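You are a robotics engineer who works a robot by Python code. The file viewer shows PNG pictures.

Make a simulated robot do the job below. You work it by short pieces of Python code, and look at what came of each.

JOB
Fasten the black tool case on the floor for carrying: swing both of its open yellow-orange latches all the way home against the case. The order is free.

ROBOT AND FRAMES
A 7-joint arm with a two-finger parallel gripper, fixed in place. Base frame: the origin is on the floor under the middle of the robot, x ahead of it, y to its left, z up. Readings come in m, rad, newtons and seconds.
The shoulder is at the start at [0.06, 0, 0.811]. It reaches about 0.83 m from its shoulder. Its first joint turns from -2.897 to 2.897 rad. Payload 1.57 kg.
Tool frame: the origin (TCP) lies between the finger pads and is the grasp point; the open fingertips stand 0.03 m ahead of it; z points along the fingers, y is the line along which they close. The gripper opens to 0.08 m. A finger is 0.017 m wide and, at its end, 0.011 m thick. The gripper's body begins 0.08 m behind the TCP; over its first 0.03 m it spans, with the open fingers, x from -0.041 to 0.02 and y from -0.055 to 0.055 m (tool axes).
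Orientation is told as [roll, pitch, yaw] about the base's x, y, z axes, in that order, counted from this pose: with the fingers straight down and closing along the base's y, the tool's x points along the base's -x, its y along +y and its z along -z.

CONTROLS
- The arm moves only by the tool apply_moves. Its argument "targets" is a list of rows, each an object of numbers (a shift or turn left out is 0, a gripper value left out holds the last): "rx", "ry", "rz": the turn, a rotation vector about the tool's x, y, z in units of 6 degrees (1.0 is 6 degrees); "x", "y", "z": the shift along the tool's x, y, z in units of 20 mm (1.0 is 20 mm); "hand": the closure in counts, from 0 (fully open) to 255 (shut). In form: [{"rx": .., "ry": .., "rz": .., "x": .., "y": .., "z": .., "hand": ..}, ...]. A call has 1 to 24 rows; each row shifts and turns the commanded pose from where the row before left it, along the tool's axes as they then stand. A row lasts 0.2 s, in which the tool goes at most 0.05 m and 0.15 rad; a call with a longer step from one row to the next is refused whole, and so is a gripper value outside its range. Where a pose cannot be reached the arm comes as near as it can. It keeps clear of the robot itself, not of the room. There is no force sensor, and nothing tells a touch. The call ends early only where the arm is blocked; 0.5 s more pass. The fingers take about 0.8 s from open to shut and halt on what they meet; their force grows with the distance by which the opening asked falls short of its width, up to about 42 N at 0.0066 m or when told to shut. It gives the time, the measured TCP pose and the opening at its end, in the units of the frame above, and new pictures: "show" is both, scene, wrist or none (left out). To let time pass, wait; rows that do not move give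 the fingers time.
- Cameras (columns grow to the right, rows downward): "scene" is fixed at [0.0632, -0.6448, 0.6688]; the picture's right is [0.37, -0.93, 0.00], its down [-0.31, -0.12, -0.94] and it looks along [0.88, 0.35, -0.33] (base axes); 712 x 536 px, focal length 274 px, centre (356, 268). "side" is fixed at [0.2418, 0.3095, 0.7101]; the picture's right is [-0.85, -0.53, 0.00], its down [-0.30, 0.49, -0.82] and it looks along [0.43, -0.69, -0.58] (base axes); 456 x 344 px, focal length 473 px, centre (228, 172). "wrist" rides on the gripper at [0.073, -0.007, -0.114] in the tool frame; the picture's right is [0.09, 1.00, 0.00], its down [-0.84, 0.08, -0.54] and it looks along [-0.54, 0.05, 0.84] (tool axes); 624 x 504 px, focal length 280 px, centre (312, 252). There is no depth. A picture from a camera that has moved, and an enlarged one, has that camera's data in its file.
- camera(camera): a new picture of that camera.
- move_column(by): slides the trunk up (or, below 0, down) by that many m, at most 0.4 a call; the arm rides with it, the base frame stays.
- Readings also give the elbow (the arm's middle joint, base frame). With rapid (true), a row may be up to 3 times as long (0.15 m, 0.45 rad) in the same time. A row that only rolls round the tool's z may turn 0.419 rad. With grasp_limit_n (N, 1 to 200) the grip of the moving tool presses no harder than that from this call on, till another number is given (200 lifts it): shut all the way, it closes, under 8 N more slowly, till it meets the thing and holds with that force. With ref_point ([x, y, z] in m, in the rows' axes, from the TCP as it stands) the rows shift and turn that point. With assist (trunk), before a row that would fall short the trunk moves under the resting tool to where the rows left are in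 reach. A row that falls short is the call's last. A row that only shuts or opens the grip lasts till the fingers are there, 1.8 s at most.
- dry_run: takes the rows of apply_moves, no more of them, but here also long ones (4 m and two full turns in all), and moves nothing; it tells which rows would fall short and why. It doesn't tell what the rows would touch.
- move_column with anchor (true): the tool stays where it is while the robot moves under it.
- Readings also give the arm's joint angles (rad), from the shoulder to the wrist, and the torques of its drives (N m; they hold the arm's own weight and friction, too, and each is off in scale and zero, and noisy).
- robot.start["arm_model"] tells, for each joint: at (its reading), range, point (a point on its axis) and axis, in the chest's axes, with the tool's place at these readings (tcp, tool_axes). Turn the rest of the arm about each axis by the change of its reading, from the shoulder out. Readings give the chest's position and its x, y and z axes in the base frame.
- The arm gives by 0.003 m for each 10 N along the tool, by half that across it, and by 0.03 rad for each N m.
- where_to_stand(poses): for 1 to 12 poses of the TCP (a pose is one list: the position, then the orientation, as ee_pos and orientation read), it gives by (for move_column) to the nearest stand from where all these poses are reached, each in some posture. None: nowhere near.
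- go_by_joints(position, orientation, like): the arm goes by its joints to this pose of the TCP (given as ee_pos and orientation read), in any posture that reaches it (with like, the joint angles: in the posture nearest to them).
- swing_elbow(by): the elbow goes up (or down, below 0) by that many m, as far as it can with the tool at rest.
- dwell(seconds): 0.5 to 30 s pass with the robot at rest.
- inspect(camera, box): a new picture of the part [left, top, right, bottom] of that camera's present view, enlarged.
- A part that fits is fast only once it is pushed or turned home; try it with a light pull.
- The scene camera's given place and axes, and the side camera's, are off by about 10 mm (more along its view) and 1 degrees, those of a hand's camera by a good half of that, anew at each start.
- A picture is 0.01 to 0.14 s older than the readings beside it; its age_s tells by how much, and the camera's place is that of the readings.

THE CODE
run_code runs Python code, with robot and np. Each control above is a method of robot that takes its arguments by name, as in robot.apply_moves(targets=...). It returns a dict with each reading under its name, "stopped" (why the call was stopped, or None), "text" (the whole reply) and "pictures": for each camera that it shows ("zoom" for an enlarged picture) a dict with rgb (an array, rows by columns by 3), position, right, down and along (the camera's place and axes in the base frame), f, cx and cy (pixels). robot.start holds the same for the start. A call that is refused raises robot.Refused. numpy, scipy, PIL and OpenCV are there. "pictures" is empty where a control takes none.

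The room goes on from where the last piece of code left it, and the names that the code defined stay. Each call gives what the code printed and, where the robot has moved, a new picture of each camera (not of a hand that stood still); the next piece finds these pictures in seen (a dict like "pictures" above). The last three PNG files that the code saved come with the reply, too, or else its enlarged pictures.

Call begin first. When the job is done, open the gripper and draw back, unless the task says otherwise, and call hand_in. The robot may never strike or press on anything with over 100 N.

Request:
begin()

```text
The code runs in /workdir/runs/start0.
time_s: 0.0
ee_pos: [0.3626, -0.23, 0.3896]
orientation: [0.0, 0.0, -0.001]
grip_width: 0.08
joint angles: [0.492, 0.215, 0.185, 1.766, -0.042, -1.977, -0.689]
joint torques: [-0.21, 7.9, -0.3, 4.69, -0.03, -0.04, 0.0]
elbow: [0.1399, -0.0462, 0.5229]
trunk travel left (down, up): [-0.186, 0.804]
chest position: [0.0005, -0.0006, 0.8102]
chest axes: [[1.0, 0.0, 0.0], [0.0, 1.0, 0.0], [0.0, 0.0, 1.0]]
at 0 s; pictures: scene, wrist, side
```

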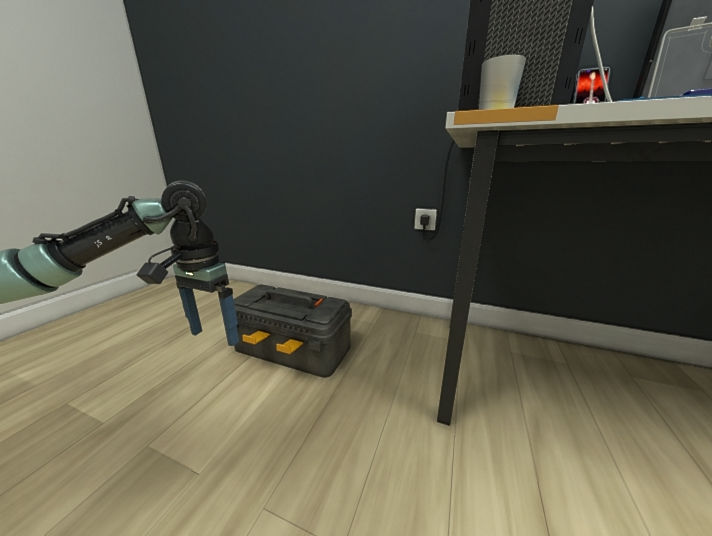

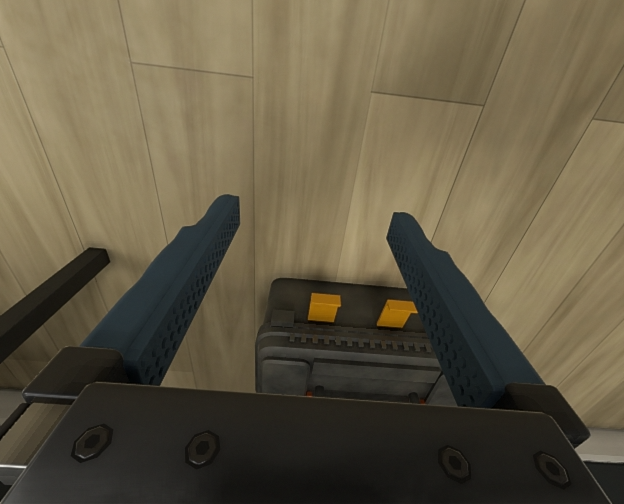

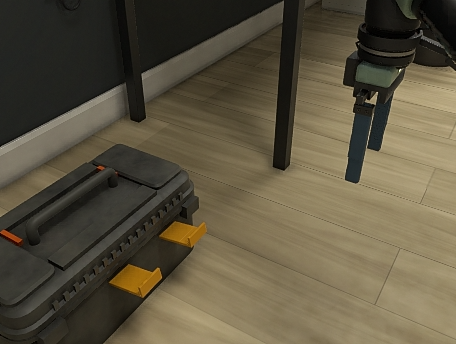

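```python
print(robot.start.keys())
print(robot.start['arm_model'])
for k,v in robot.start['pictures'].items():
    print(k,{a:b for a,b in v.items() if a!='rgb'})
r1=robot.inspect(camera='scene',box=[220,270,360,390])
r2=robot.inspect(camera='side',box=[80,190,230,320])
r3=robot.inspect(camera='wrist',box=[250,260,440,400])
for r in (r1,r2,r3): print({a:b for a,b in r['pictures']['zoom'].items() if a!='rgb'}, r['pictures']['zoom']['rgb'].shape)
```

```text
dict_keys(['stopped', 'text', 'time_s', 'ee_pos', 'orientation', 'grip_width', 'joint angles', 'joint torques', 'elbow', 'trunk travel left (down, up)', 'chest position', 'chest axes', 'pictures', 'arm_model'])
{'at': [0.49166, 0.21433, 0.18431, 1.76697, -0.04241, -1.97746, -0.68853], 'range': [[-2.86234, 2.86234], [-1.15192, 2.16421], [-2.56563, 2.56563], [0.03491, 2.56563], [-2.86234, 2.86234], [-2.00713, 2.00713], [-3.00197, 3.00197]], 'point': [[0.06, 0.0, 0.09], [0.06, 0.0, 0.0], [0.0769, -0.009, -0.0879], [0.1392, -0.0487, -0.2868], [0.2174, -0.1113, -0.2766], [0.362, -0.2304, -0.1959], [0.362, -0.2304, -0.2659]], 'axis': [[0.0, 0.0, -1.0], [-0.472, -0.8816, 0.0], [0.1875, -0.1004, -0.9771], [-0.6219, -0.7821, -0.039], [0.7092, -0.5836, 0.3955], [-0.6354, -0.7722, -0.0001], [0.0001, 0.0001, -1.0]], 'slides': [False, False, False, False, False, False, False], 'tcp': [0.362, -0.2304, -0.4209], 'tool_axes': [[-1.0, 0.0, -0.0001], [0.0, 1.0, 0.0001], [0.0001, 0.0001, -1.0]]}
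scene {'position': array([ 0.0632, -0.6448,  0.6688]), 'right': array([ 0.3663, -0.9305,  0.    ]), 'down': array([-0.3112, -0.1225, -0.9424]), 'along': array([ 0.8769,  0.3452, -0.3345]), 'f': 274.3, 'cx': 356.0, 'cy': 268.0, 'age_s': 0.038}
wrist {'position': array([ 0.2899, -0.2365,  0.5026]), 'right': array([-9.220e-02,  9.957e-01,  8.000e-04]), 'down': array([0.838 , 0.0772, 0.5402]), 'along': array([ 0.5378,  0.0505, -0.8415]), 'f': 279.7, 'cx': 312.0, 'cy': 252.0, 'age_s': 0.022}
side {'position': array([0.2418, 0.3095, 0.7101]), 'right': array([-0.8511, -0.525 ,  0.    ]), 'down': array([-0.304 ,  0.4928, -0.8153]), 'along': array([ 0.4281, -0.6939, -0.579 ]), 'f': 472.6, 'cx': 228.0, 'cy': 172.0, 'age_s': 0.015}
{'position': array([ 0.0632, -0.6448,  0.6688]), 'right': array([ 0.3663, -0.9305,  0.    ]), 'down': array([-0.3112, -0.1225, -0.9424]), 'along': array([ 0.8769,  0.3452, -0.3345]), 'f': 1225.2, 'cx': 650.8, 'cy': -8.9, 'age_s': 0.038} (536, 712, 3)
{'position': array([0.2418, 0.3095, 0.7101]), 'right': array([-0.8511, -0.525 ,  0.    ]), 'down': array([-0.304 ,  0.4928, -0.8153]), 'along': array([ 0.4281, -0.6939, -0.579 ]), 'f': 1250.5, 'cx': 421.2, 'cy': -47.6, 'age_s': 0.015} (344, 456, 3)
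{'position': array([ 0.2899, -0.2365,  0.5026]), 'right': array([-9.220e-02,  9.957e-01,  8.000e-04]), 'down': array([0.838 , 0.0772, 0.5402]), 'along': array([ 0.5378,  0.0505, -0.8415]), 'f': 918.7, 'cx': 203.6, 'cy': -4.2, 'age_s': 0.022} (504, 624, 3)
at 0 s; pictures: 002_zoom.png, 003_zoom.png, 004_zoom.png
```

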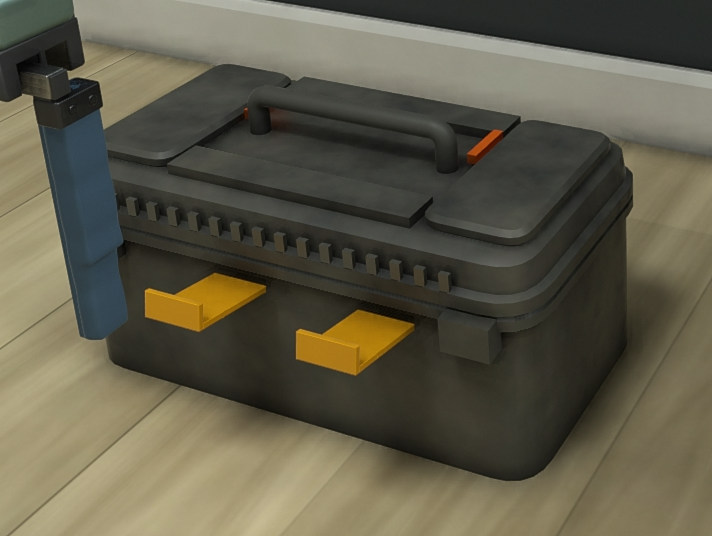

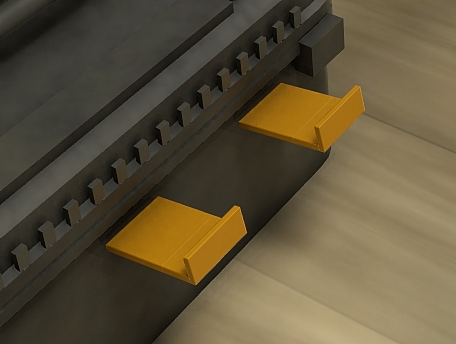

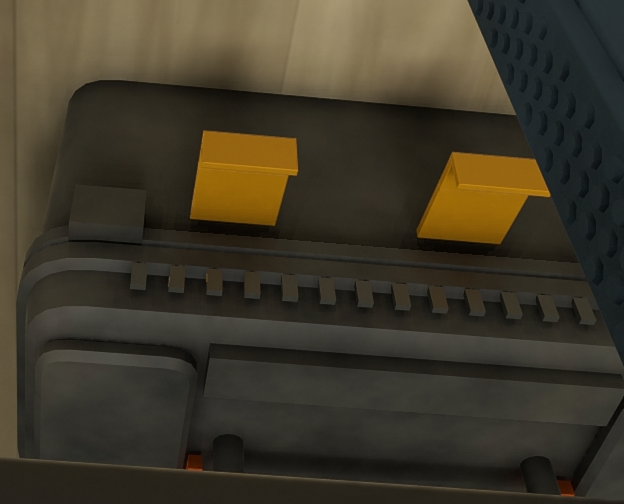

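```python
def ray(c,uv):
    d=c['along']+c['right']*(uv[0]-c['cx'])/c['f']+c['down']*(uv[1]-c['cy'])/c['f']
    return np.array(c['position']),d/np.linalg.norm(d)
def tri(obs):
    A=np.zeros((3,3));b=np.zeros(3)
    for c,uv in obs:
        p,d=ray(c,uv);M=np.eye(3)-np.outer(d,d);A+=M;b+=M@p
    X=np.linalg.solve(A,b)
    return X,[np.round(proj(c,X)-np.array(uv),1) for c,uv in obs]
def proj(c,X):
    d=np.array(X)-c['position'];z=d@c['along']
    return np.array([c['cx']+c['f']*(d@c['right'])/z,c['cy']+c['f']*(d@c['down'])/z])
S=r1['pictures']['zoom'];D=r2['pictures']['zoom'];W=r3['pictures']['zoom']
pts={'A_h-':[(414,324),(281,83),(190,218)],'A_h+':[(358,310),(238,122),(277,226)],
'A_lt-':[(358,347),(360,86),(199,163)],'A_lt+':[(296,332),(320,127),(298,172)],
'A_lb-':[(356,375),(365,111),(203,131)],'A_lb+':[(296,360),(325,152),(297,139)],
'B_h-':[(265,286),(158,197),(417,236)],'B_h+':[(215,273),(106,245),(500,243)],
'B_lt-':[(199,304),(240,207),(457,185)],'B_lb-':[(199,331),(246,232),(453,152)]}
np.set_printoptions(precision=4,suppress=True,linewidth=150)
for k,v in pts.items():
    print(k,*tri(list(zip([S,D,W],v))), tri(list(zip([S,D],v)))[0], tri([(S,v[0]),(W,v[2])])[0],tri([(D,v[1]),(W,v[2])])[0])
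```

```text
A_h- [ 0.6848 -0.2082  0.1339] [array([-13.3,  27.3]), array([ -9. , -17.2]), array([-1.3, 12.6])] [ 0.6871 -0.2081  0.1366] [ 0.6881 -0.2102  0.1399] [ 0.6788 -0.2071  0.1254]
A_h+ [ 0.6852 -0.1594  0.1345] [array([-14.7,  25.3]), array([-10.2, -17.2]), array([-3.6, 11.3])] [ 0.6875 -0.1604  0.1367] [ 0.6928 -0.1593  0.1365] [ 0.6774 -0.1571  0.1285]
A_lt- [ 0.6171 -0.2091  0.1609] [array([-15.1,  28.5]), array([ -9.2, -17.1]), array([-1.6, 14.1])] [ 0.6197 -0.209   0.1634] [ 0.619  -0.2117  0.1678] [ 0.6112 -0.208   0.1527]
A_lt+ [ 0.6157 -0.1601  0.1627] [array([-16.3,  25.7]), array([-10.4, -16.9]), array([-3.9, 12. ])] [ 0.618  -0.161   0.1645] [ 0.6211 -0.1609  0.166 ] [ 0.6083 -0.1579  0.1571]
A_lb- [ 0.613  -0.2077  0.1412] [array([-15.9,  28.6]), array([ -9.4, -16.8]), array([-2.1, 13.9])] [ 0.6158 -0.2078  0.1436] [ 0.6148 -0.2104  0.1484] [ 0.6067 -0.2064  0.1332]
A_lb+ [ 0.6124 -0.1595  0.1422] [array([-16.9,  25.9]), array([-10.2, -16.2]), array([-4.3, 12.6])] [ 0.6151 -0.1606  0.1441] [ 0.6169 -0.1608  0.1463] [ 0.6048 -0.1572  0.1367]
B_h- [ 0.6841 -0.0777  0.1361] [array([-14.7,  24.4]), array([-10.7, -18.8]), array([-2.3, 11.2])] [ 0.6863 -0.0783  0.1383] [ 0.6892 -0.079   0.1404] [ 0.6769 -0.0758  0.1293]
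B_h+ [ 0.6838 -0.0303  0.1372] [array([-16. ,  23.2]), array([-11.7, -19.5]), array([-3.9, 10.5])] [ 0.6864 -0.0315  0.1388] [ 0.6924 -0.0289  0.1385] [ 0.6757 -0.0279  0.1317]
B_lt- [ 0.6157 -0.0781  0.1642] [array([-17.1,  25. ]), array([-11.4, -19. ]), array([-3.3, 12. ])] [ 0.6182 -0.0789  0.166 ] [ 0.6192 -0.0805  0.1698] [ 0.6084 -0.076   0.1582]
B_lb- [ 0.6122 -0.0772  0.1444] [array([-18.1,  24.8]), array([-10.9, -17.6]), array([-4.6, 12.9])] [ 0.6153 -0.0783  0.146 ] [ 0.6154 -0.0795  0.1498] [ 0.6044 -0.0747  0.139 ]
at 0 s; pictures: none, as the robot has not moved
```

```python
from scipy.spatial.transform import Rotation as Rot
R0=np.diag([-1.,1,-1])
def Rof(o): return Rot.from_euler('xyz',o).as_matrix()@R0
def oof(R): return Rot.from_matrix(R@R0).as_euler('xyz')
for p in (45,60,75):
    P=[[x,y,z,0,-np.radians(p),0] for y in (-0.184,-0.054) for x,z in ((0.56,0.13),(0.62,0.12),(0.67,0.21))]
    print(p,robot.where_to_stand(poses=P)['text'])
```

```text
45 by: None
60 by: None
75 by: None
at 0 s; pictures: scene, wrist, side
```

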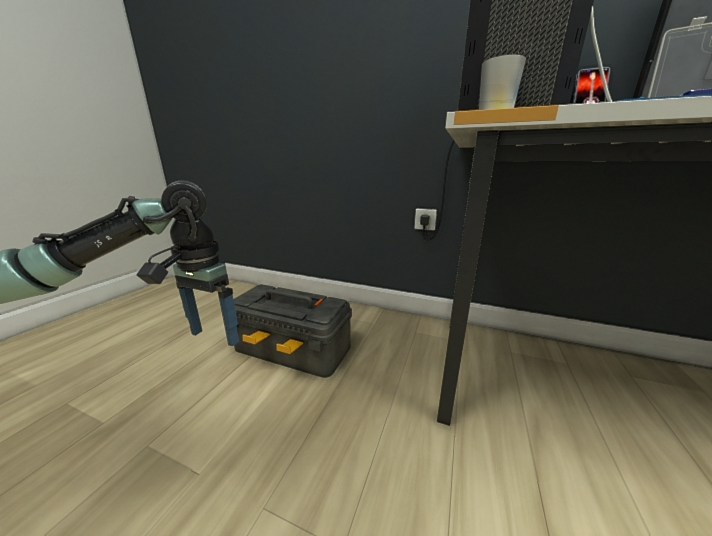

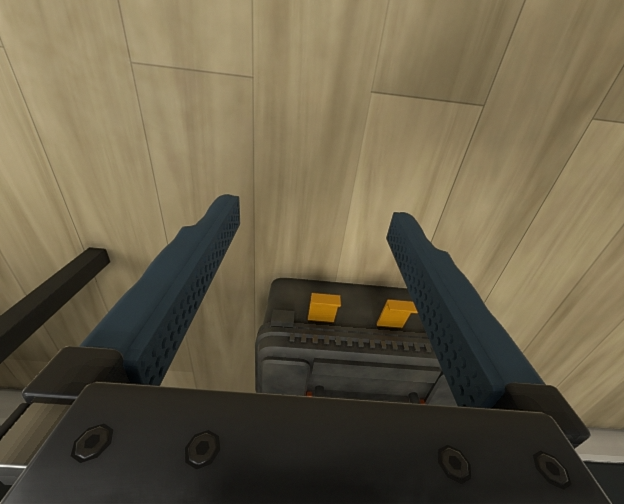

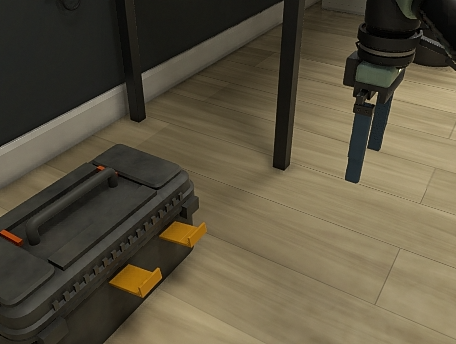

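```python
AM=robot.start['arm_model']
def fk(q,chest=np.array([0.0005,-0.0006,0.8102]),allp=False):
    R=np.eye(3);t=np.zeros(3);ps=[]
    for i in range(7):
        a=np.array(AM['axis'][i]);a=a/np.linalg.norm(a);p=np.array(AM['point'][i])
        ps.append(R@p+t+chest)
        Ri=Rot.from_rotvec(a*(q[i]-AM['at'][i])).as_matrix()
        t=R@(p-Ri@p)+t;R=R@Ri
    P=R@np.array(AM['tcp'])+t+chest;RR=R@np.array(AM['tool_axes']).T
    return (P,RR,ps) if allp else (P,RR)
print(fk(np.zeros(7),allp=True))
for p in (30,45,60,75):
  for y in (-0.184,-0.054):
    for x,z in ((0.56,0.13),(0.62,0.12),(0.67,0.21)):
        print(p,x,y,z,robot.where_to_stand(poses=[[x,y,z,0,-np.radians(p),0]])['text'])
```

```text
(array([ 0.0604, -0.0006, -0.0148]), array([[-1.    ,  0.    ,  0.    ],
       [ 0.    ,  1.    ,  0.0001],
       [-0.    ,  0.0001, -1.    ]]), [array([ 0.0605, -0.0006,  0.9002]), array([ 0.0605, -0.0006,  0.8102]), array([ 0.0605, -0.0006,  0.7202]), array([ 0.0907, -0.0006,  0.5102]), array([ 0.0604, -0.0005,  0.4142]), array([ 0.0604, -0.0006,  0.2102]), array([ 0.0604, -0.0006,  0.1402])])
30 0.56 -0.184 0.13 by: None
30 0.62 -0.184 0.12 by: None
30 0.67 -0.184 0.21 by: None
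30 0.56 -0.054 0.13 by: -0.1
30 0.62 -0.054 0.12 by: None
30 0.67 -0.054 0.21 by: None
45 0.56 -0.184 0.13 by: -0.1
45 0.62 -0.184 0.12 by: None
45 0.67 -0.184 0.21 by: None
45 0.56 -0.054 0.13 by: -0.1
45 0.62 -0.054 0.12 by: None
45 0.67 -0.054 0.21 by: -0.1
60 0.56 -0.184 0.13 by: None
60 0.62 -0.184 0.12 by: None
60 0.67 -0.184 0.21 by: None
60 0.56 -0.054 0.13 by: -0.1
60 0.62 -0.054 0.12 by: None
60 0.67 -0.054 0.21 by: -0.1
75 0.56 -0.184 0.13 by: None
75 0.62 -0.184 0.12 by: None
75 0.67 -0.184 0.21 by: None
75 0.56 -0.054 0.13 by: None
75 0.62 -0.054 0.12 by: None
75 0.67 -0.054 0.21 by: None
at 0 s; pictures: scene, wrist, side
```

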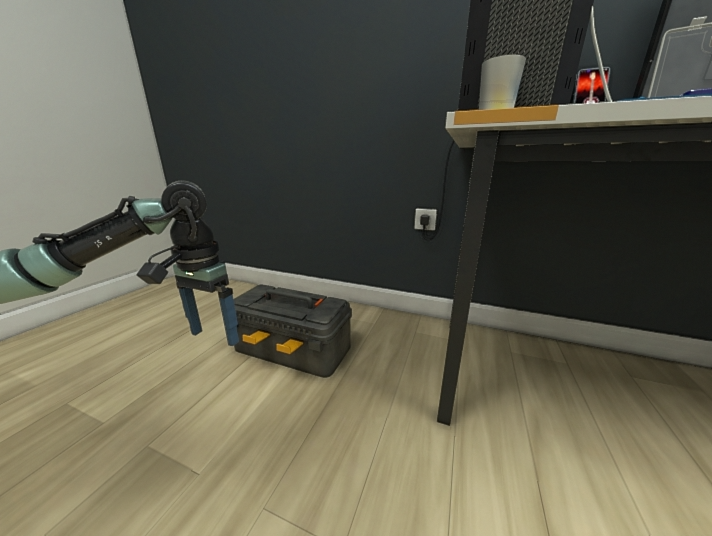

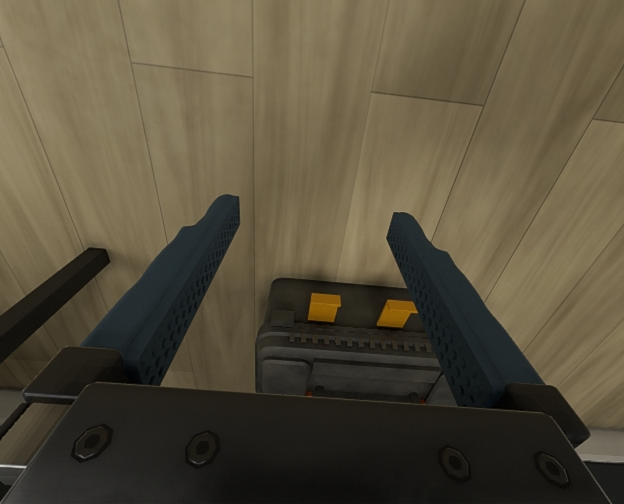

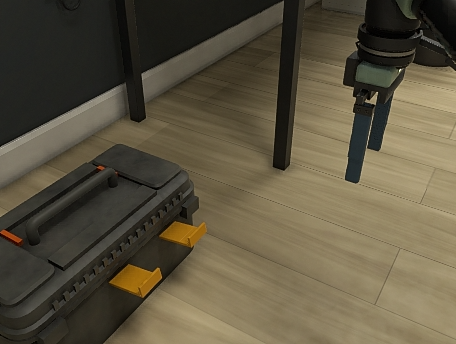

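```python
from PIL import Image, ImageDraw
cmdP=np.array(robot.start['ee_pos']);cmdR=Rof([0,0,0])
last=robot.start
def mkrows(way,step=0.02,rstep=0.1,P=None,R=None):
    P=cmdP.copy() if P is None else P;R=cmdR.copy() if R is None else R
    rows=[];poses=[]
    for (Pt,Rt) in way:
        Pt=np.array(Pt,float)
        rv=Rot.from_matrix(R.T@Rt).as_rotvec()
        n=max(1,int(np.ceil(max(np.linalg.norm(Pt-P)/step,np.linalg.norm(rv)/rstep)-1e-6)))
        P0=P.copy()
        for i in range(1,n+1):
            Pn=P0+(Pt-P0)*i/n
            d=R.T@(Pn-P)/0.02;r=rv/n/np.radians(6)
            rows.append(dict(x=float(d[0]),y=float(d[1]),z=float(d[2]),rx=float(r[0]),ry=float(r[1]),rz=float(r[2])))
            R=R@Rot.from_rotvec(rv/n).as_matrix();P=Pn;poses.append((P.copy(),R.copy()))
    return rows,poses
def rep(r):
    print('t',r['time_s'],'pos',np.array(r['ee_pos']),'err',np.round((np.array(r['ee_pos'])-cmdP)*1000,1),'ori',np.round(np.degrees(r['orientation']),1),'w',r['grip_width'],'stop',r['stopped'])
    print('  q',np.array(r['joint angles']),'tau',np.array(r['joint torques']),'elbow',r['elbow'],'chest',r['chest position'])
def go(way,step=0.02,rstep=0.1,hand=None,show=None,quiet=False,**kw):
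    global cmdP,cmdR,last
    rows,poses=mkrows(way,step,rstep)
    if hand is not None:
        for r in rows:r['hand']=hand
    for i in range(0,len(rows),24):
        a=dict(targets=rows[i:i+24],**kw)
        if show:a['show']=show
        r=robot.apply_moves(**a);last=r
        cmdP,cmdR=poses[min(i+24,len(rows))-1]
        if r['stopped']:
            print('STOPPED',r['text']);cmdP=np.array(r['ee_pos']);cmdR=Rof(r['orientation']);break
    if not quiet: rep(r)
    return r
def dry(way,**k):
    rows,_=mkrows(way,10,10);print(robot.dry_run(targets=rows)['text'])
def RP(p,yaw=0): return Rof([0,-np.radians(p),np.radians(yaw)])
w=[([0.50,-0.15,0.42],RP(30))]
dry(w)
r=go(w,step=0.025)
print(r['text'])
```

```text
every row is in reach
t 1.9 pos [ 0.4997 -0.1496  0.4222] err [-0.3  0.4  2.2] ori [  0.3 -30.1  -0.2] w 0.08 stop None
  q [ 0.312  0.148  0.131  1.852  0.201 -1.52  -0.405] tau [ 0.14  7.14  0.49  5.04  0.29  0.51 -0.05] elbow [0.1275, -0.027, 0.5206] chest [0.0005, -0.0006, 0.8102]
time_s: 1.9
ee_pos: [0.4997, -0.1496, 0.4222]
orientation: [0.005, -0.526, -0.004]
grip_width: 0.08
joint angles: [0.312, 0.148, 0.131, 1.852, 0.201, -1.52, -0.405]
joint torques: [0.14, 7.14, 0.49, 5.04, 0.29, 0.51, -0.05]
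elbow: [0.1275, -0.027, 0.5206]
joints allow a turn about the tool's z of: [3.491, -2.618]
trunk travel left (down, up): [-0.186, 0.804]
chest position: [0.0005, -0.0006, 0.8102]
chest axes: [[1.0, 0.0, 0.0], [0.0, 1.0, 0.0], [0.0, 0.0, 1.0]]
at 2 s; pictures: scene, wrist, side
```

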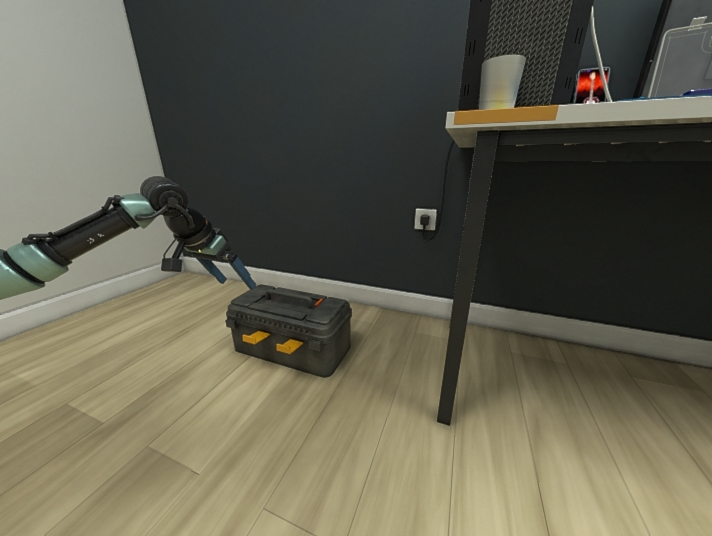

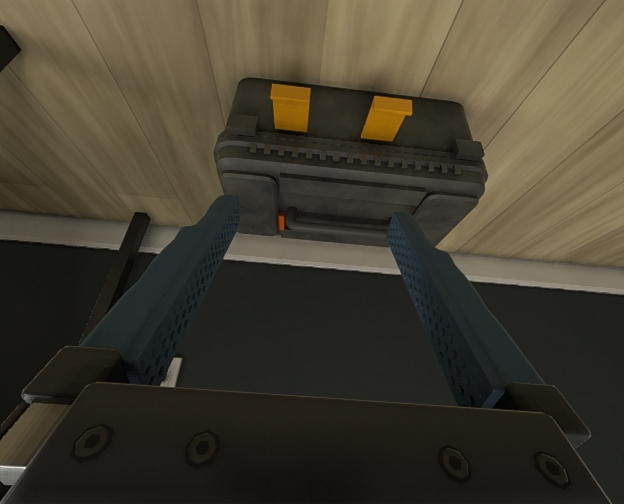

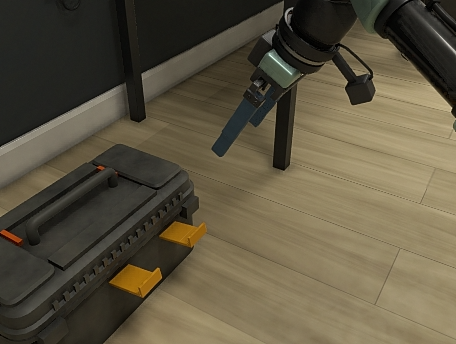

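```python
W1=robot.inspect(camera='wrist',box=[250,60,430,200])['pictures']['zoom']
r=robot.move_column(by=-0.18);cmdP=cmdP+[0,0,-0.18];rep(r);print(r['text'])
```

```text
t 4.7 pos [ 0.5006 -0.1502  0.2428] err [ 0.6 -0.2  2.8] ori [  0.2 -30.2  -0.2] w 0.08 stop None
  q [ 0.316  0.152  0.129  1.85   0.201 -1.52  -0.407] tau [-0.27  7.    0.17  4.66  0.21  0.47 -0.05] elbow [0.1293, -0.0286, 0.341] chest [-0.001, 0.0002, 0.6319]
time_s: 4.7
ee_pos: [0.5006, -0.1502, 0.2428]
orientation: [0.003, -0.527, -0.004]
grip_width: 0.08
joint angles: [0.316, 0.152, 0.129, 1.85, 0.201, -1.52, -0.407]
joint torques: [-0.27, 7.0, 0.17, 4.66, 0.21, 0.47, -0.05]
elbow: [0.1293, -0.0286, 0.341]
trunk travel left (down, up): [-0.006, 0.984]
chest position: [-0.001, 0.0002, 0.6319]
chest axes: [[1.0, 0.0, 0.0], [0.0, 1.0, 0.0], [0.0, 0.0, 1.0]]
at 5 s; pictures: scene, wrist, side, 037_zoom.png
```

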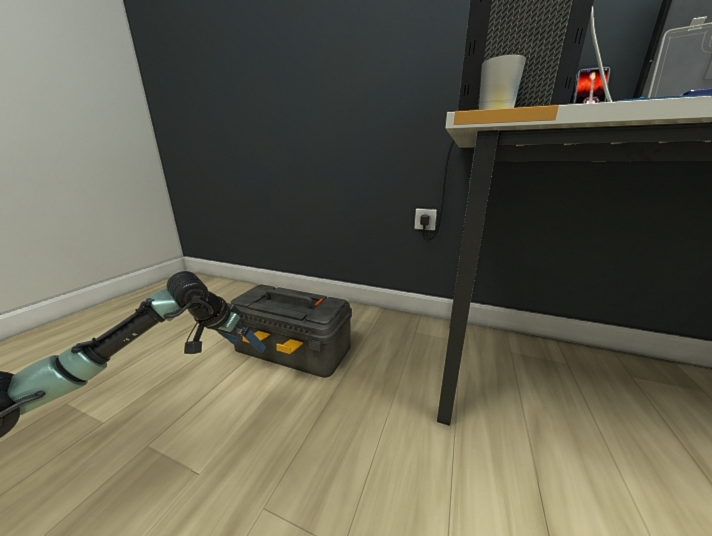

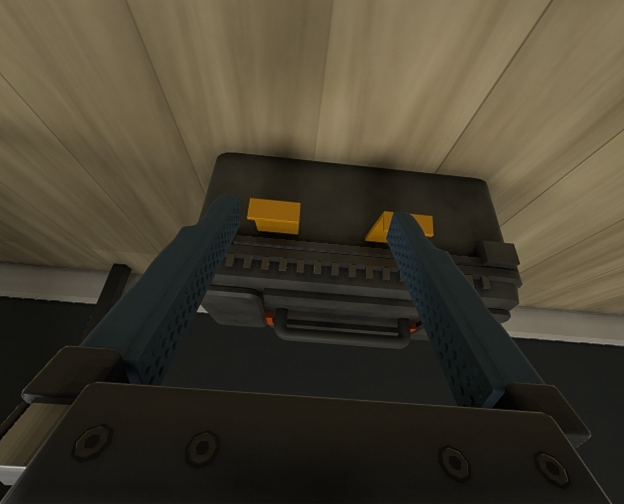

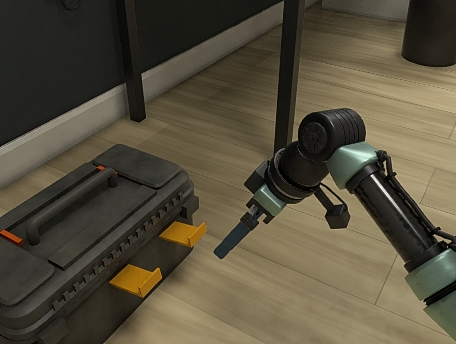

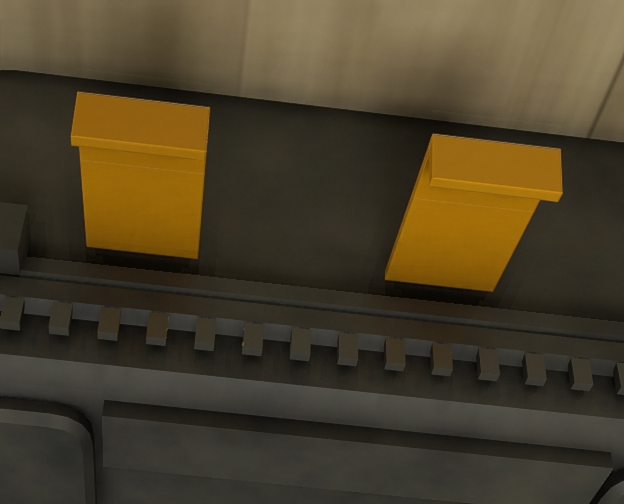

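```python
W2=robot.inspect(camera='wrist',box=[235,160,445,330])['pictures']['zoom']
w=[([0.53,-0.184,0.15],RP(55))]
dry(w)
r=go(w,step=0.015,hand=255)
W3=robot.inspect(camera='wrist',box=[200,120,520,380])['pictures']['zoom']
```

```text
every row is in reach
t 6.4 pos [ 0.5309 -0.1847  0.1502] err [ 0.9 -0.7  0.2] ori [  0.1 -55.1  -0.2] w 0.0 stop None
  q [ 0.386  0.047  0.199  1.447  0.709 -0.757 -0.925] tau [-0.26  7.43  0.11  4.92  0.46  0.32 -0.07] elbow [0.099, -0.0226, 0.3308] chest [-0.001, 0.0002, 0.6319]
at 6 s; pictures: scene, wrist, side, 040_zoom.png, 043_zoom.png
```

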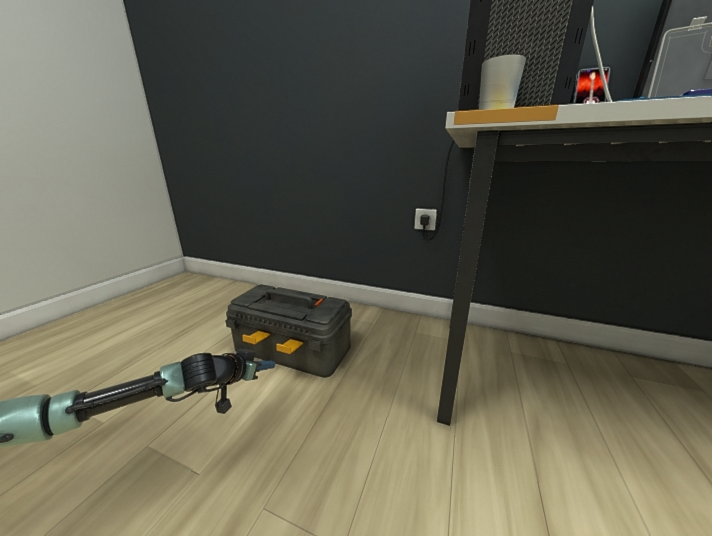

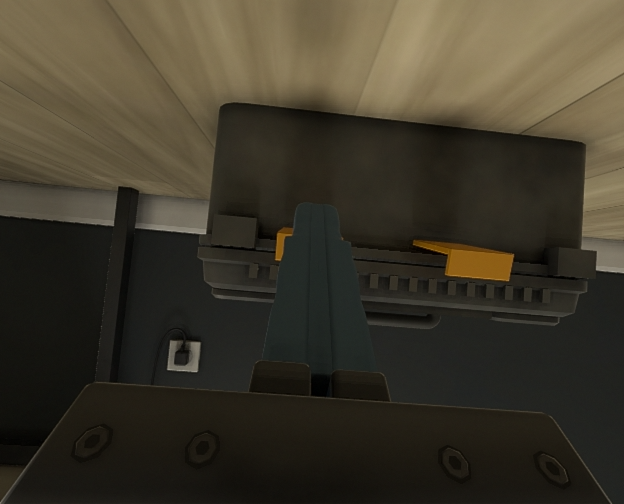

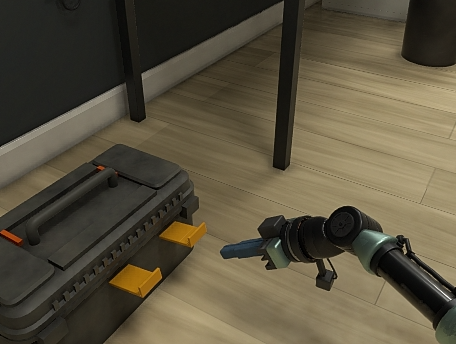

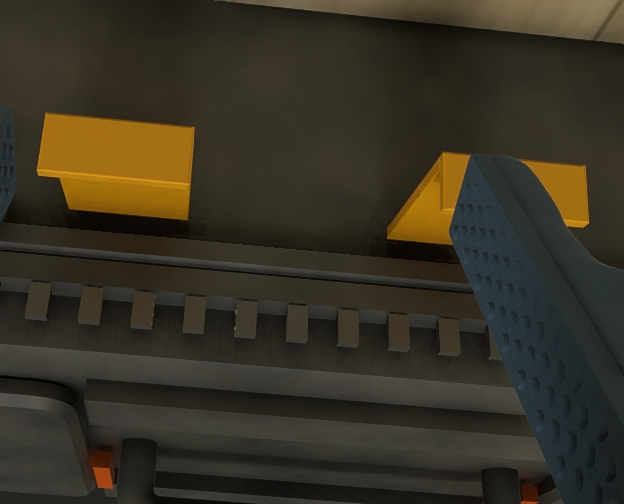

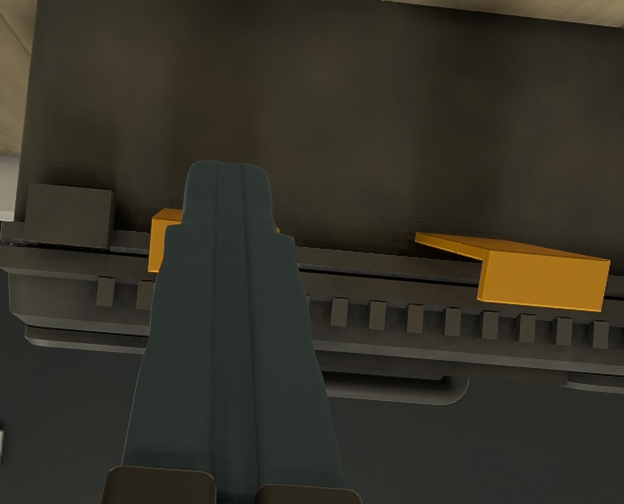

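```python
from scipy.optimize import least_squares
obs=[]
for k,v in pts.items():
    obs+= [(k,'s',S,v[0]),(k,'d',D,v[1]),(k,'w',W,v[2])]
for c,dd in ((W1,{'A_lb-':(78,92),'A_lb+':(210,107),'A_lt-':(72,137),'A_lt+':(207,151),'A_h-':(87,246),'A_h+':(198,259),'B_lb-':(433,134),'B_lb+':(560,149),'B_lt-':(431,179),'B_lt+':(562,193),'B_h-':(385,279),'B_h+':(494,292)}),
 (W2,{'A_lb-':(46,113),'A_lb+':(195,127),'A_lt-':(38,170),'A_lt+':(190,184),'A_h-':(69,208),'A_h+':(188,220),'B_lb-':(443,153),'B_lb+':(586,166),'B_lt+':(589,221),'B_h-':(388,239)}),
 (W3,{'B_lb-':(489,251),'B_lb+':(609,260),'B_lt-':(484,302),'B_lt+':(603,311),'B_h-':(415,242),'A_lb-':(152,217),'A_lt-':(149,271)})):
    obs+=[(k,'w',c,uv) for k,uv in dd.items()]
obs+=[('B_lt+','s',S,(145,290)),('B_lb+','s',S,(146,317)),('B_lt+','d',D,(189,259)),('B_lb+','d',D,(195,285))]
names=sorted(set(o[0] for o in obs))
def corr(c,e):
    M=np.array([c['right'],c['down'],c['along']]).T
    M2=M@Rot.from_rotvec(e[3:]).as_matrix()
    o=dict(c);o['position']=c['position']+M@e[:3];o['right'],o['down'],o['along']=M2.T
    return o
def res(x):
    E={'s':x[0:6],'d':x[6:12],'w':x[12:18]};X=dict(zip(names,x[18:].reshape(-1,3)))
    r=[]
    for k,t,c,uv in obs: r+=list((proj(corr(c,E[t]),X[k])-uv)/2.0)
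    for t,s in (('s',1),('d',1),('w',.6)): r+=list(E[t][:3]/(0.007*s))+list(E[t][3:]/(0.012*s))
    return np.array(r)
x0=np.concatenate([np.zeros(18)]+[tri([(c,uv) for k,t,c,uv in obs if k==n])[0] for n in names])
sol=least_squares(res,x0);x=sol.x
E={'s':x[0:6],'d':x[6:12],'w':x[12:18]};X=dict(zip(names,x[18:].reshape(-1,3)))
print(E,np.sqrt(np.mean(sol.fun**2)))
for n in names:print(n,X[n])
Sz=robot.inspect(camera='scene',box=[230,300,350,390])['pictures']['zoom']
Dz=robot.inspect(camera='side',box=[140,180,290,293])['pictures']['zoom']
Pm=np.array(last['ee_pos']);Rm=Rof(last['orientation'])
def mark(c,t,Ps,fn):
    im=Image.fromarray(c['rgb']);d=ImageDraw.Draw(im)
    for P in Ps:
        u,v=proj(corr(c,E[t]),P);d.ellipse([u-2,v-2,u+2,v+2],outline='red')
    im.save(fn)
tips=[Pm+Rm@np.array([a,b,0.03]) for a in (-.0085,.0085) for b in (-.011,.011)]
mark(Sz,'s',tips+list(X.values()),'a.png');mark(Dz,'d',tips+list(X.values()),'b.png');mark(W3,'w',tips+list(X.values()),'c.png')
```

```text
{'s': array([-0.0038,  0.0092, -0.0062, -0.0194, -0.0057,  0.0042]), 'd': array([-0.0022,  0.0015, -0.0075,  0.0075,  0.0029,  0.0024]), 'w': array([-0.003 , -0.0016,  0.0063,  0.0001,  0.0005, -0.0103])} 0.48580960378724275
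A_h+ [ 0.6788 -0.1606  0.1272]
A_h- [ 0.6782 -0.2091  0.127 ]
A_lb+ [ 0.6061 -0.1608  0.1349]
A_lb- [ 0.6067 -0.2092  0.1341]
A_lt+ [ 0.6094 -0.1608  0.1552]
A_lt- [ 0.6106 -0.2094  0.154 ]
B_h+ [ 0.6788 -0.0301  0.1278]
B_h- [ 0.6787 -0.0783  0.1275]
B_lb+ [ 0.6072 -0.03    0.1349]
B_lb- [ 0.6068 -0.0783  0.1353]
B_lt+ [ 0.6098 -0.0303  0.1552]
B_lt- [ 0.6102 -0.0785  0.1553]
at 6 s; pictures: a.png, b.png, c.png
```

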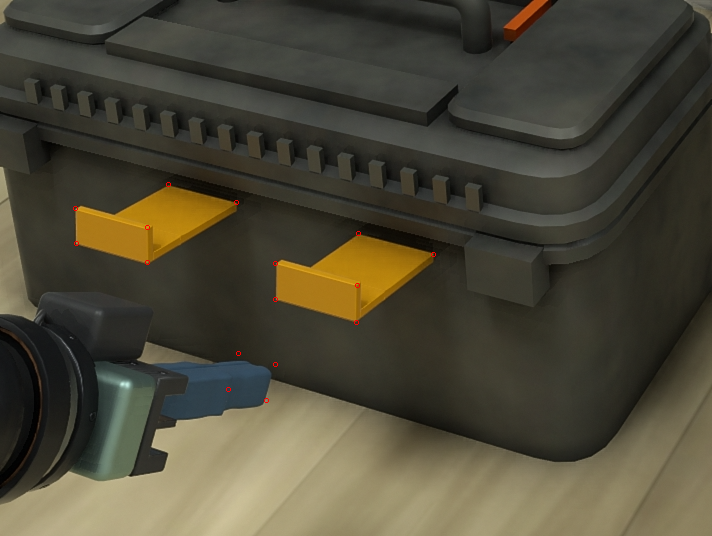

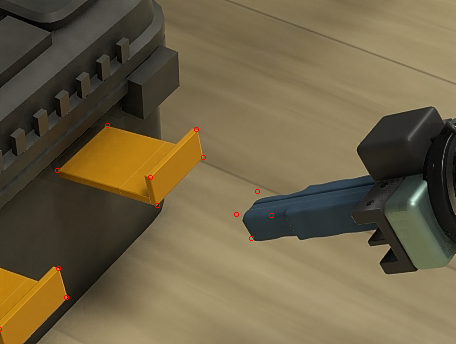

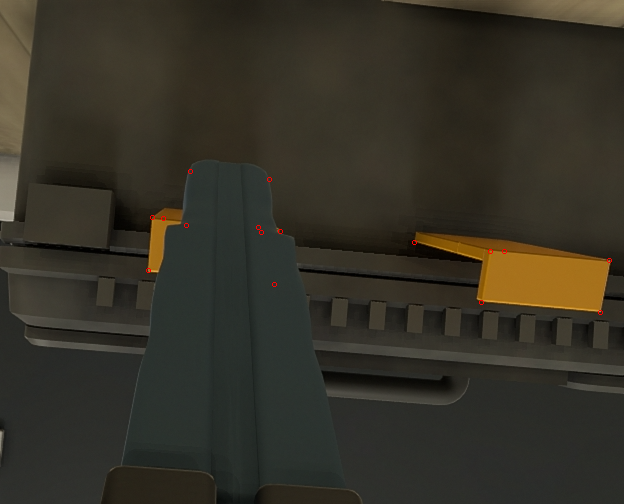

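```python
H=np.array([0.6785,0,0.125]);yA=-0.185;yB=-0.054
def tcp_for(U,R): return np.array(U)-R@np.array([-0.0085,0,0.03])
def arc(phi,y,r=0.058,off=0.0025,p=60):
    f=np.radians(phi);u=np.array([-np.cos(f),0,np.sin(f)]);n=np.array([-np.sin(f),0,-np.cos(f)])
    U=H+[0,y,0]+r*u+off*n
    return (tcp_for(U,RP(p)),RP(p))
w=[(tcp_for([0.585,yA,0.112],RP(60)),RP(60)),(tcp_for([0.622,yA,0.110],RP(60)),RP(60))]
dry(w+[arc(a,yA) for a in range(0,100,10)])
r=go(w,step=0.008)
def look():
    global Sz,Dz
    Sz=robot.inspect(camera='scene',box=[230,290,360,388])['pictures']['zoom']
    Dz=robot.inspect(camera='side',box=[90,170,270,306])['pictures']['zoom']
look()
```

```text
every row is in reach
t 8.8 pos [ 0.591  -0.1854  0.1193] err [-0.8 -0.4  1.7] ori [  0.6 -59.9  -0.3] w 0.0 stop None
  q [ 0.377  0.267  0.185  1.011  0.993 -0.548 -1.264] tau [-0.77  8.71 -0.26  4.76  0.53  0.31 -0.04] elbow [0.1583, -0.0441, 0.3462] chest [-0.001, 0.0002, 0.6319]
at 9 s; pictures: scene, wrist, side, 049_zoom.png, 050_zoom.png
```

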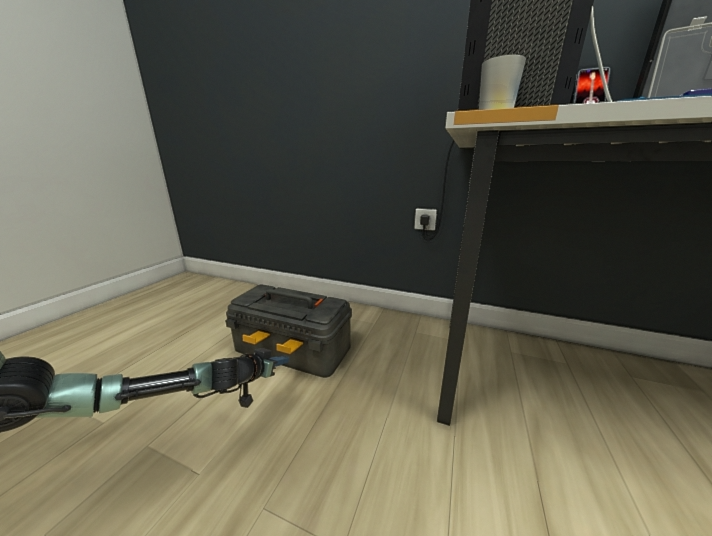

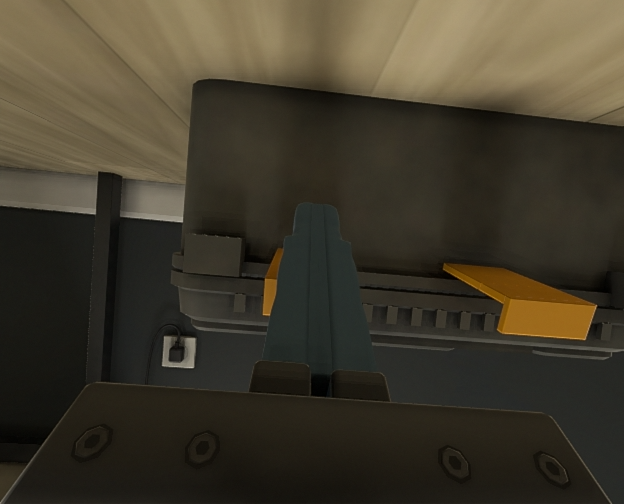

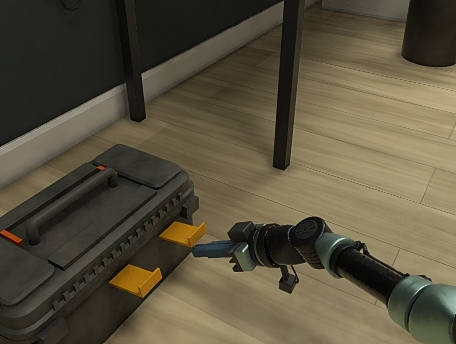

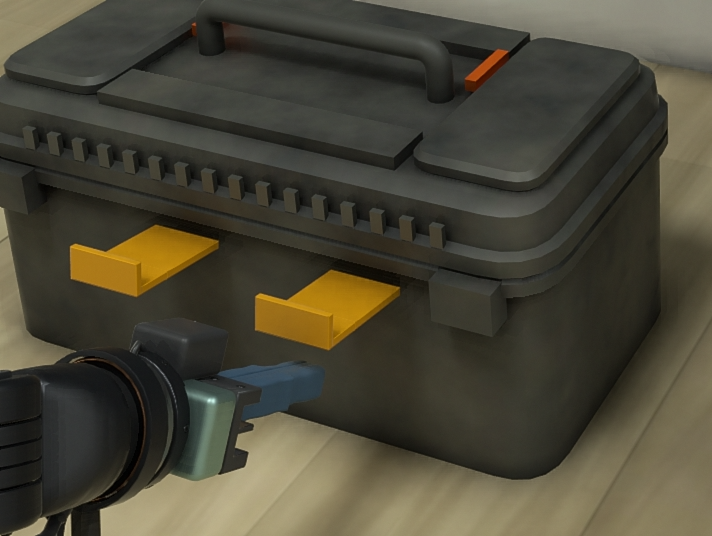

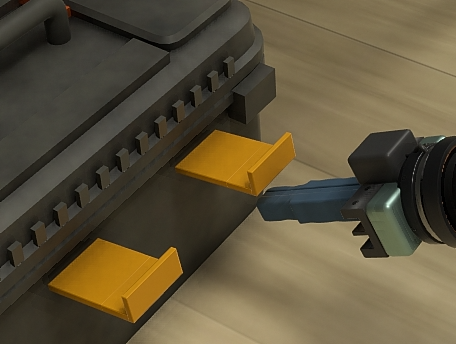

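```python
S0,D0=Sz,Dz
r=go([arc(a,yA) for a in range(-5,46,5)],step=0.006)
look()
```

```text
t 11.6 pos [ 0.6056 -0.1849  0.1739] err [0.1 0.1 2. ] ori [  0.6 -59.9  -0.3] w 0.0 stop None
  q [ 0.349  0.248  0.182  1.225  0.752 -0.653 -0.962] tau [-0.65  8.62  0.23  5.36  0.39  0.42 -0.02] elbow [0.154, -0.0407, 0.3488] chest [-0.001, 0.0002, 0.6319]
at 12 s; pictures: scene, wrist, side, 053_zoom.png, 054_zoom.png
```

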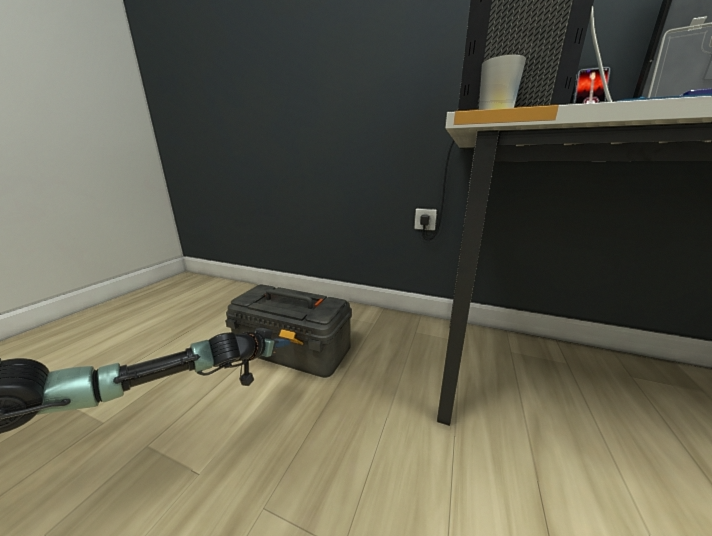

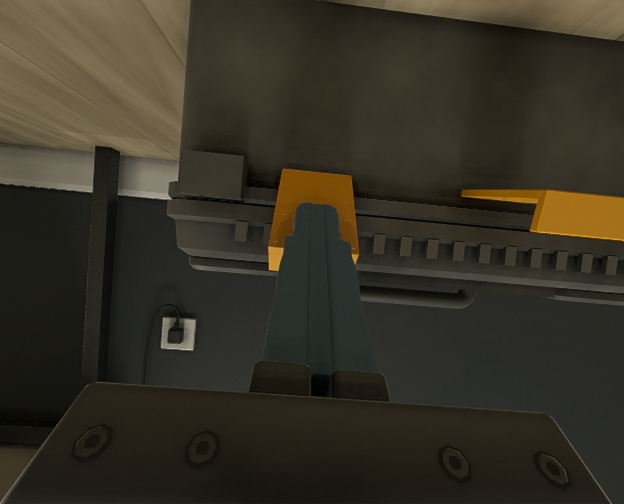

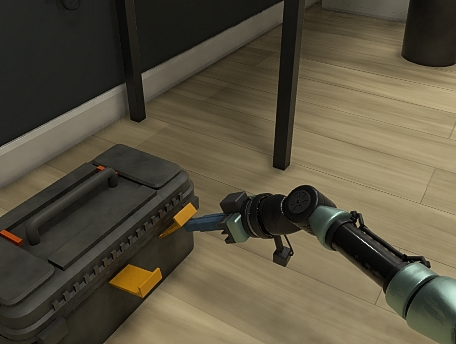

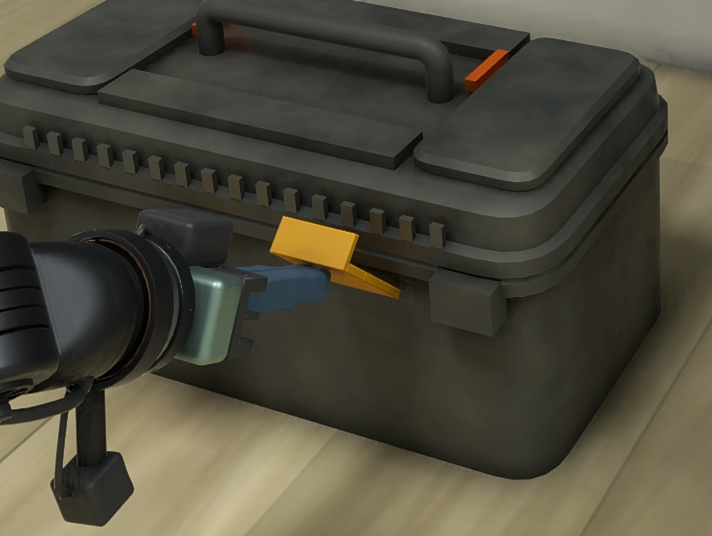

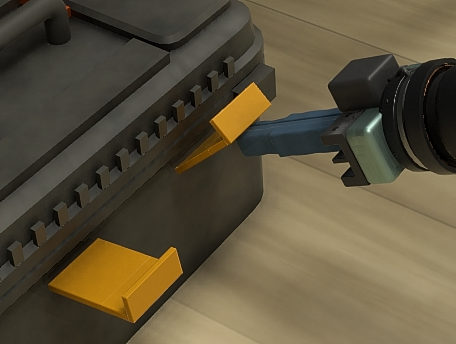

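```python
def latch_pts(L,phi):
    # corners, turned from the start angle (9 deg) about the hinge
    Rr=Rot.from_rotvec([0,np.radians(phi-9),0]).as_matrix()
    return {k[2:]:H+Rr@(v-H) for k,v in X.items() if k[0]==L}
def fit_angle(L,ob):
    def f(a): 
        lp=latch_pts(L,a[0]);return np.concatenate([proj(corr(c,E[t]),lp[k])-uv for k,t,c,uv in ob])
    s=least_squares(f,[45.]);return s.x[0],s.fun.round(1)
print(fit_angle('A',[('lt-','s',Sz,(358,235)),('lb-','s',Sz,(346,271)),('lt+','s',Sz,(283,215)),('lb+','s',Sz,(271,250)),('lt-','d',Dz,(254,82)),('lb-','d',Dz,(271,103)),('lb+','d',Dz,(230,143))]))
r=go([arc(a,yA) for a in range(50,76,5)],step=0.006)
look()
```

```text
(np.float64(44.78624088961855), array([-2.3, -1.3, -3.7, -1.2, -1.3, -1.3, -2.5, -0.5,  0. , -0.8,  1. ,  0.7,  1.4, -1.3]))
t 13.1 pos [ 0.6295 -0.1873  0.1904] err [-1.3 -2.3  2.4] ori [  0.6 -59.9  -0.3] w 0.0 stop None
  q [ 0.337  0.321  0.176  1.176  0.703 -0.654 -0.909] tau [-0.25  9.72 -0.18  5.1   0.33  0.49  0.05] elbow [0.175, -0.0432, 0.3564] chest [-0.001, 0.0002, 0.6319]
at 13 s; pictures: scene, wrist, side, 057_zoom.png, 058_zoom.png
```

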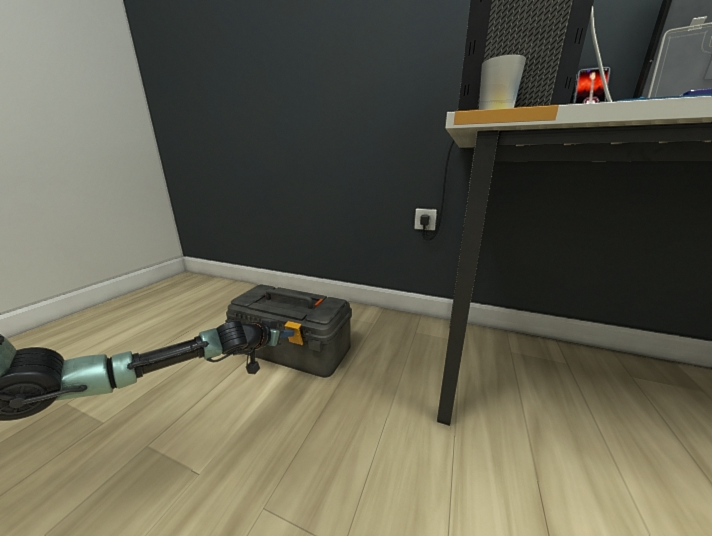

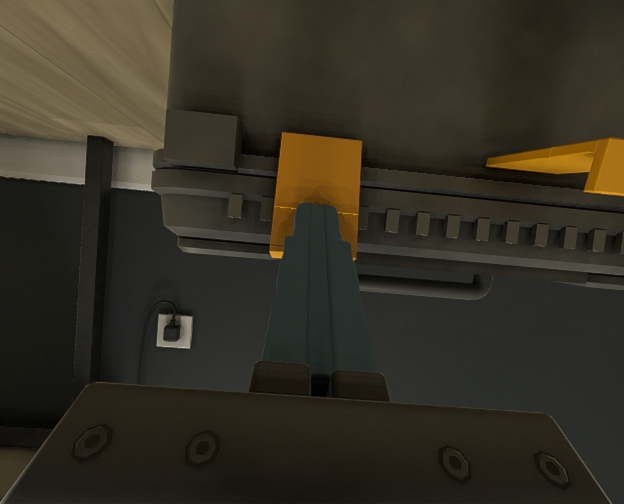

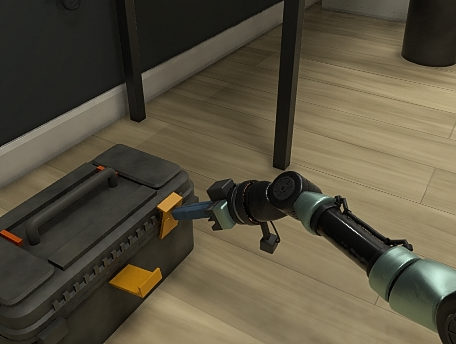

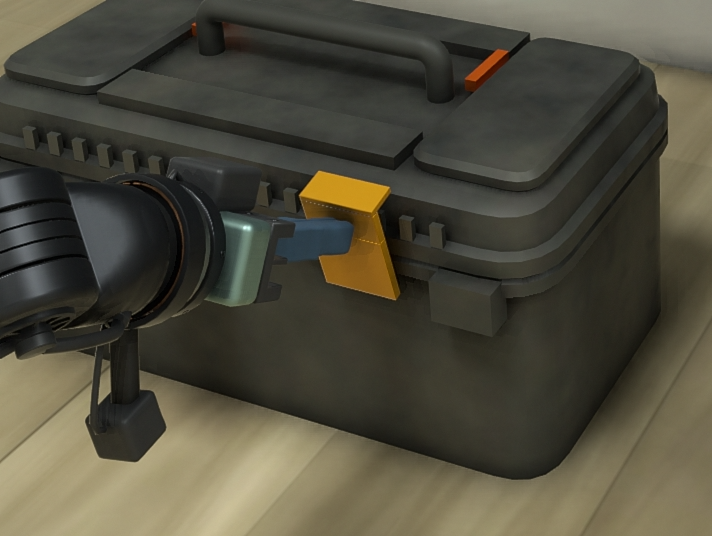

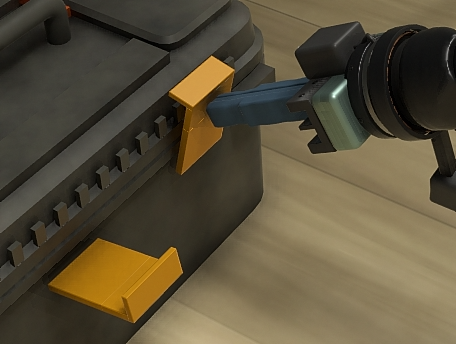

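```python
print(fit_angle('A',[('lt-','s',Sz,(390,187)),('lb-','s',Sz,(375,211)),('lt+','s',Sz,(317,171)),('lb+','s',Sz,(300,195)),('lt-','d',Dz,(212,56)),('lb-','d',Dz,(234,70)),('lb+','d',Dz,(191,107))]))
for a in (79,83,87):
    r=go([arc(a,yA)],step=0.003)
look()
```

```text
(np.float64(73.28700136310681), array([-1.4, -1.6, -5.1,  0. ,  0. , -4.8, -2.3, -2.9,  1.2, -2.3,  1.9, -1.6,  2.3, -2.3]))
t 14.0 pos [ 0.6346 -0.1865  0.191 ] err [-0.1 -1.5  1.9] ori [  0.6 -59.9  -0.3] w 0.0 stop None
  q [ 0.335  0.337  0.176  1.157  0.7   -0.649 -0.909] tau [-0.48 10.6  -0.15  4.94  0.4   0.54 -0.02] elbow [0.1805, -0.0469, 0.356] chest [-0.001, 0.0002, 0.6319]
t 14.7 pos [ 0.6386 -0.1853  0.191 ] err [-0.1 -0.3  1.1] ori [  0.6 -59.9  -0.3] w 0.0 stop None
  q [ 0.335  0.351  0.175  1.141  0.698 -0.646 -0.909] tau [-0.08  9.57  0.09  5.15  0.45  0.58 -0.04] elbow [0.18, -0.0501, 0.3615] chest [-0.001, 0.0002, 0.6319]
t 15.4 pos [ 0.6428 -0.1864  0.1928] err [ 0.1 -1.4  2.4] ori [  0.6 -59.9  -0.3] w 0.0 stop None
  q [ 0.333  0.365  0.175  1.124  0.696 -0.641 -0.909] tau [-0.44 10.63 -0.21  4.99  0.34  0.43 -0.06] elbow [0.1868, -0.0484, 0.3603] chest [-0.001, 0.0002, 0.6319]
at 15 s; pictures: scene, wrist, side, 063_zoom.png, 064_zoom.png
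```

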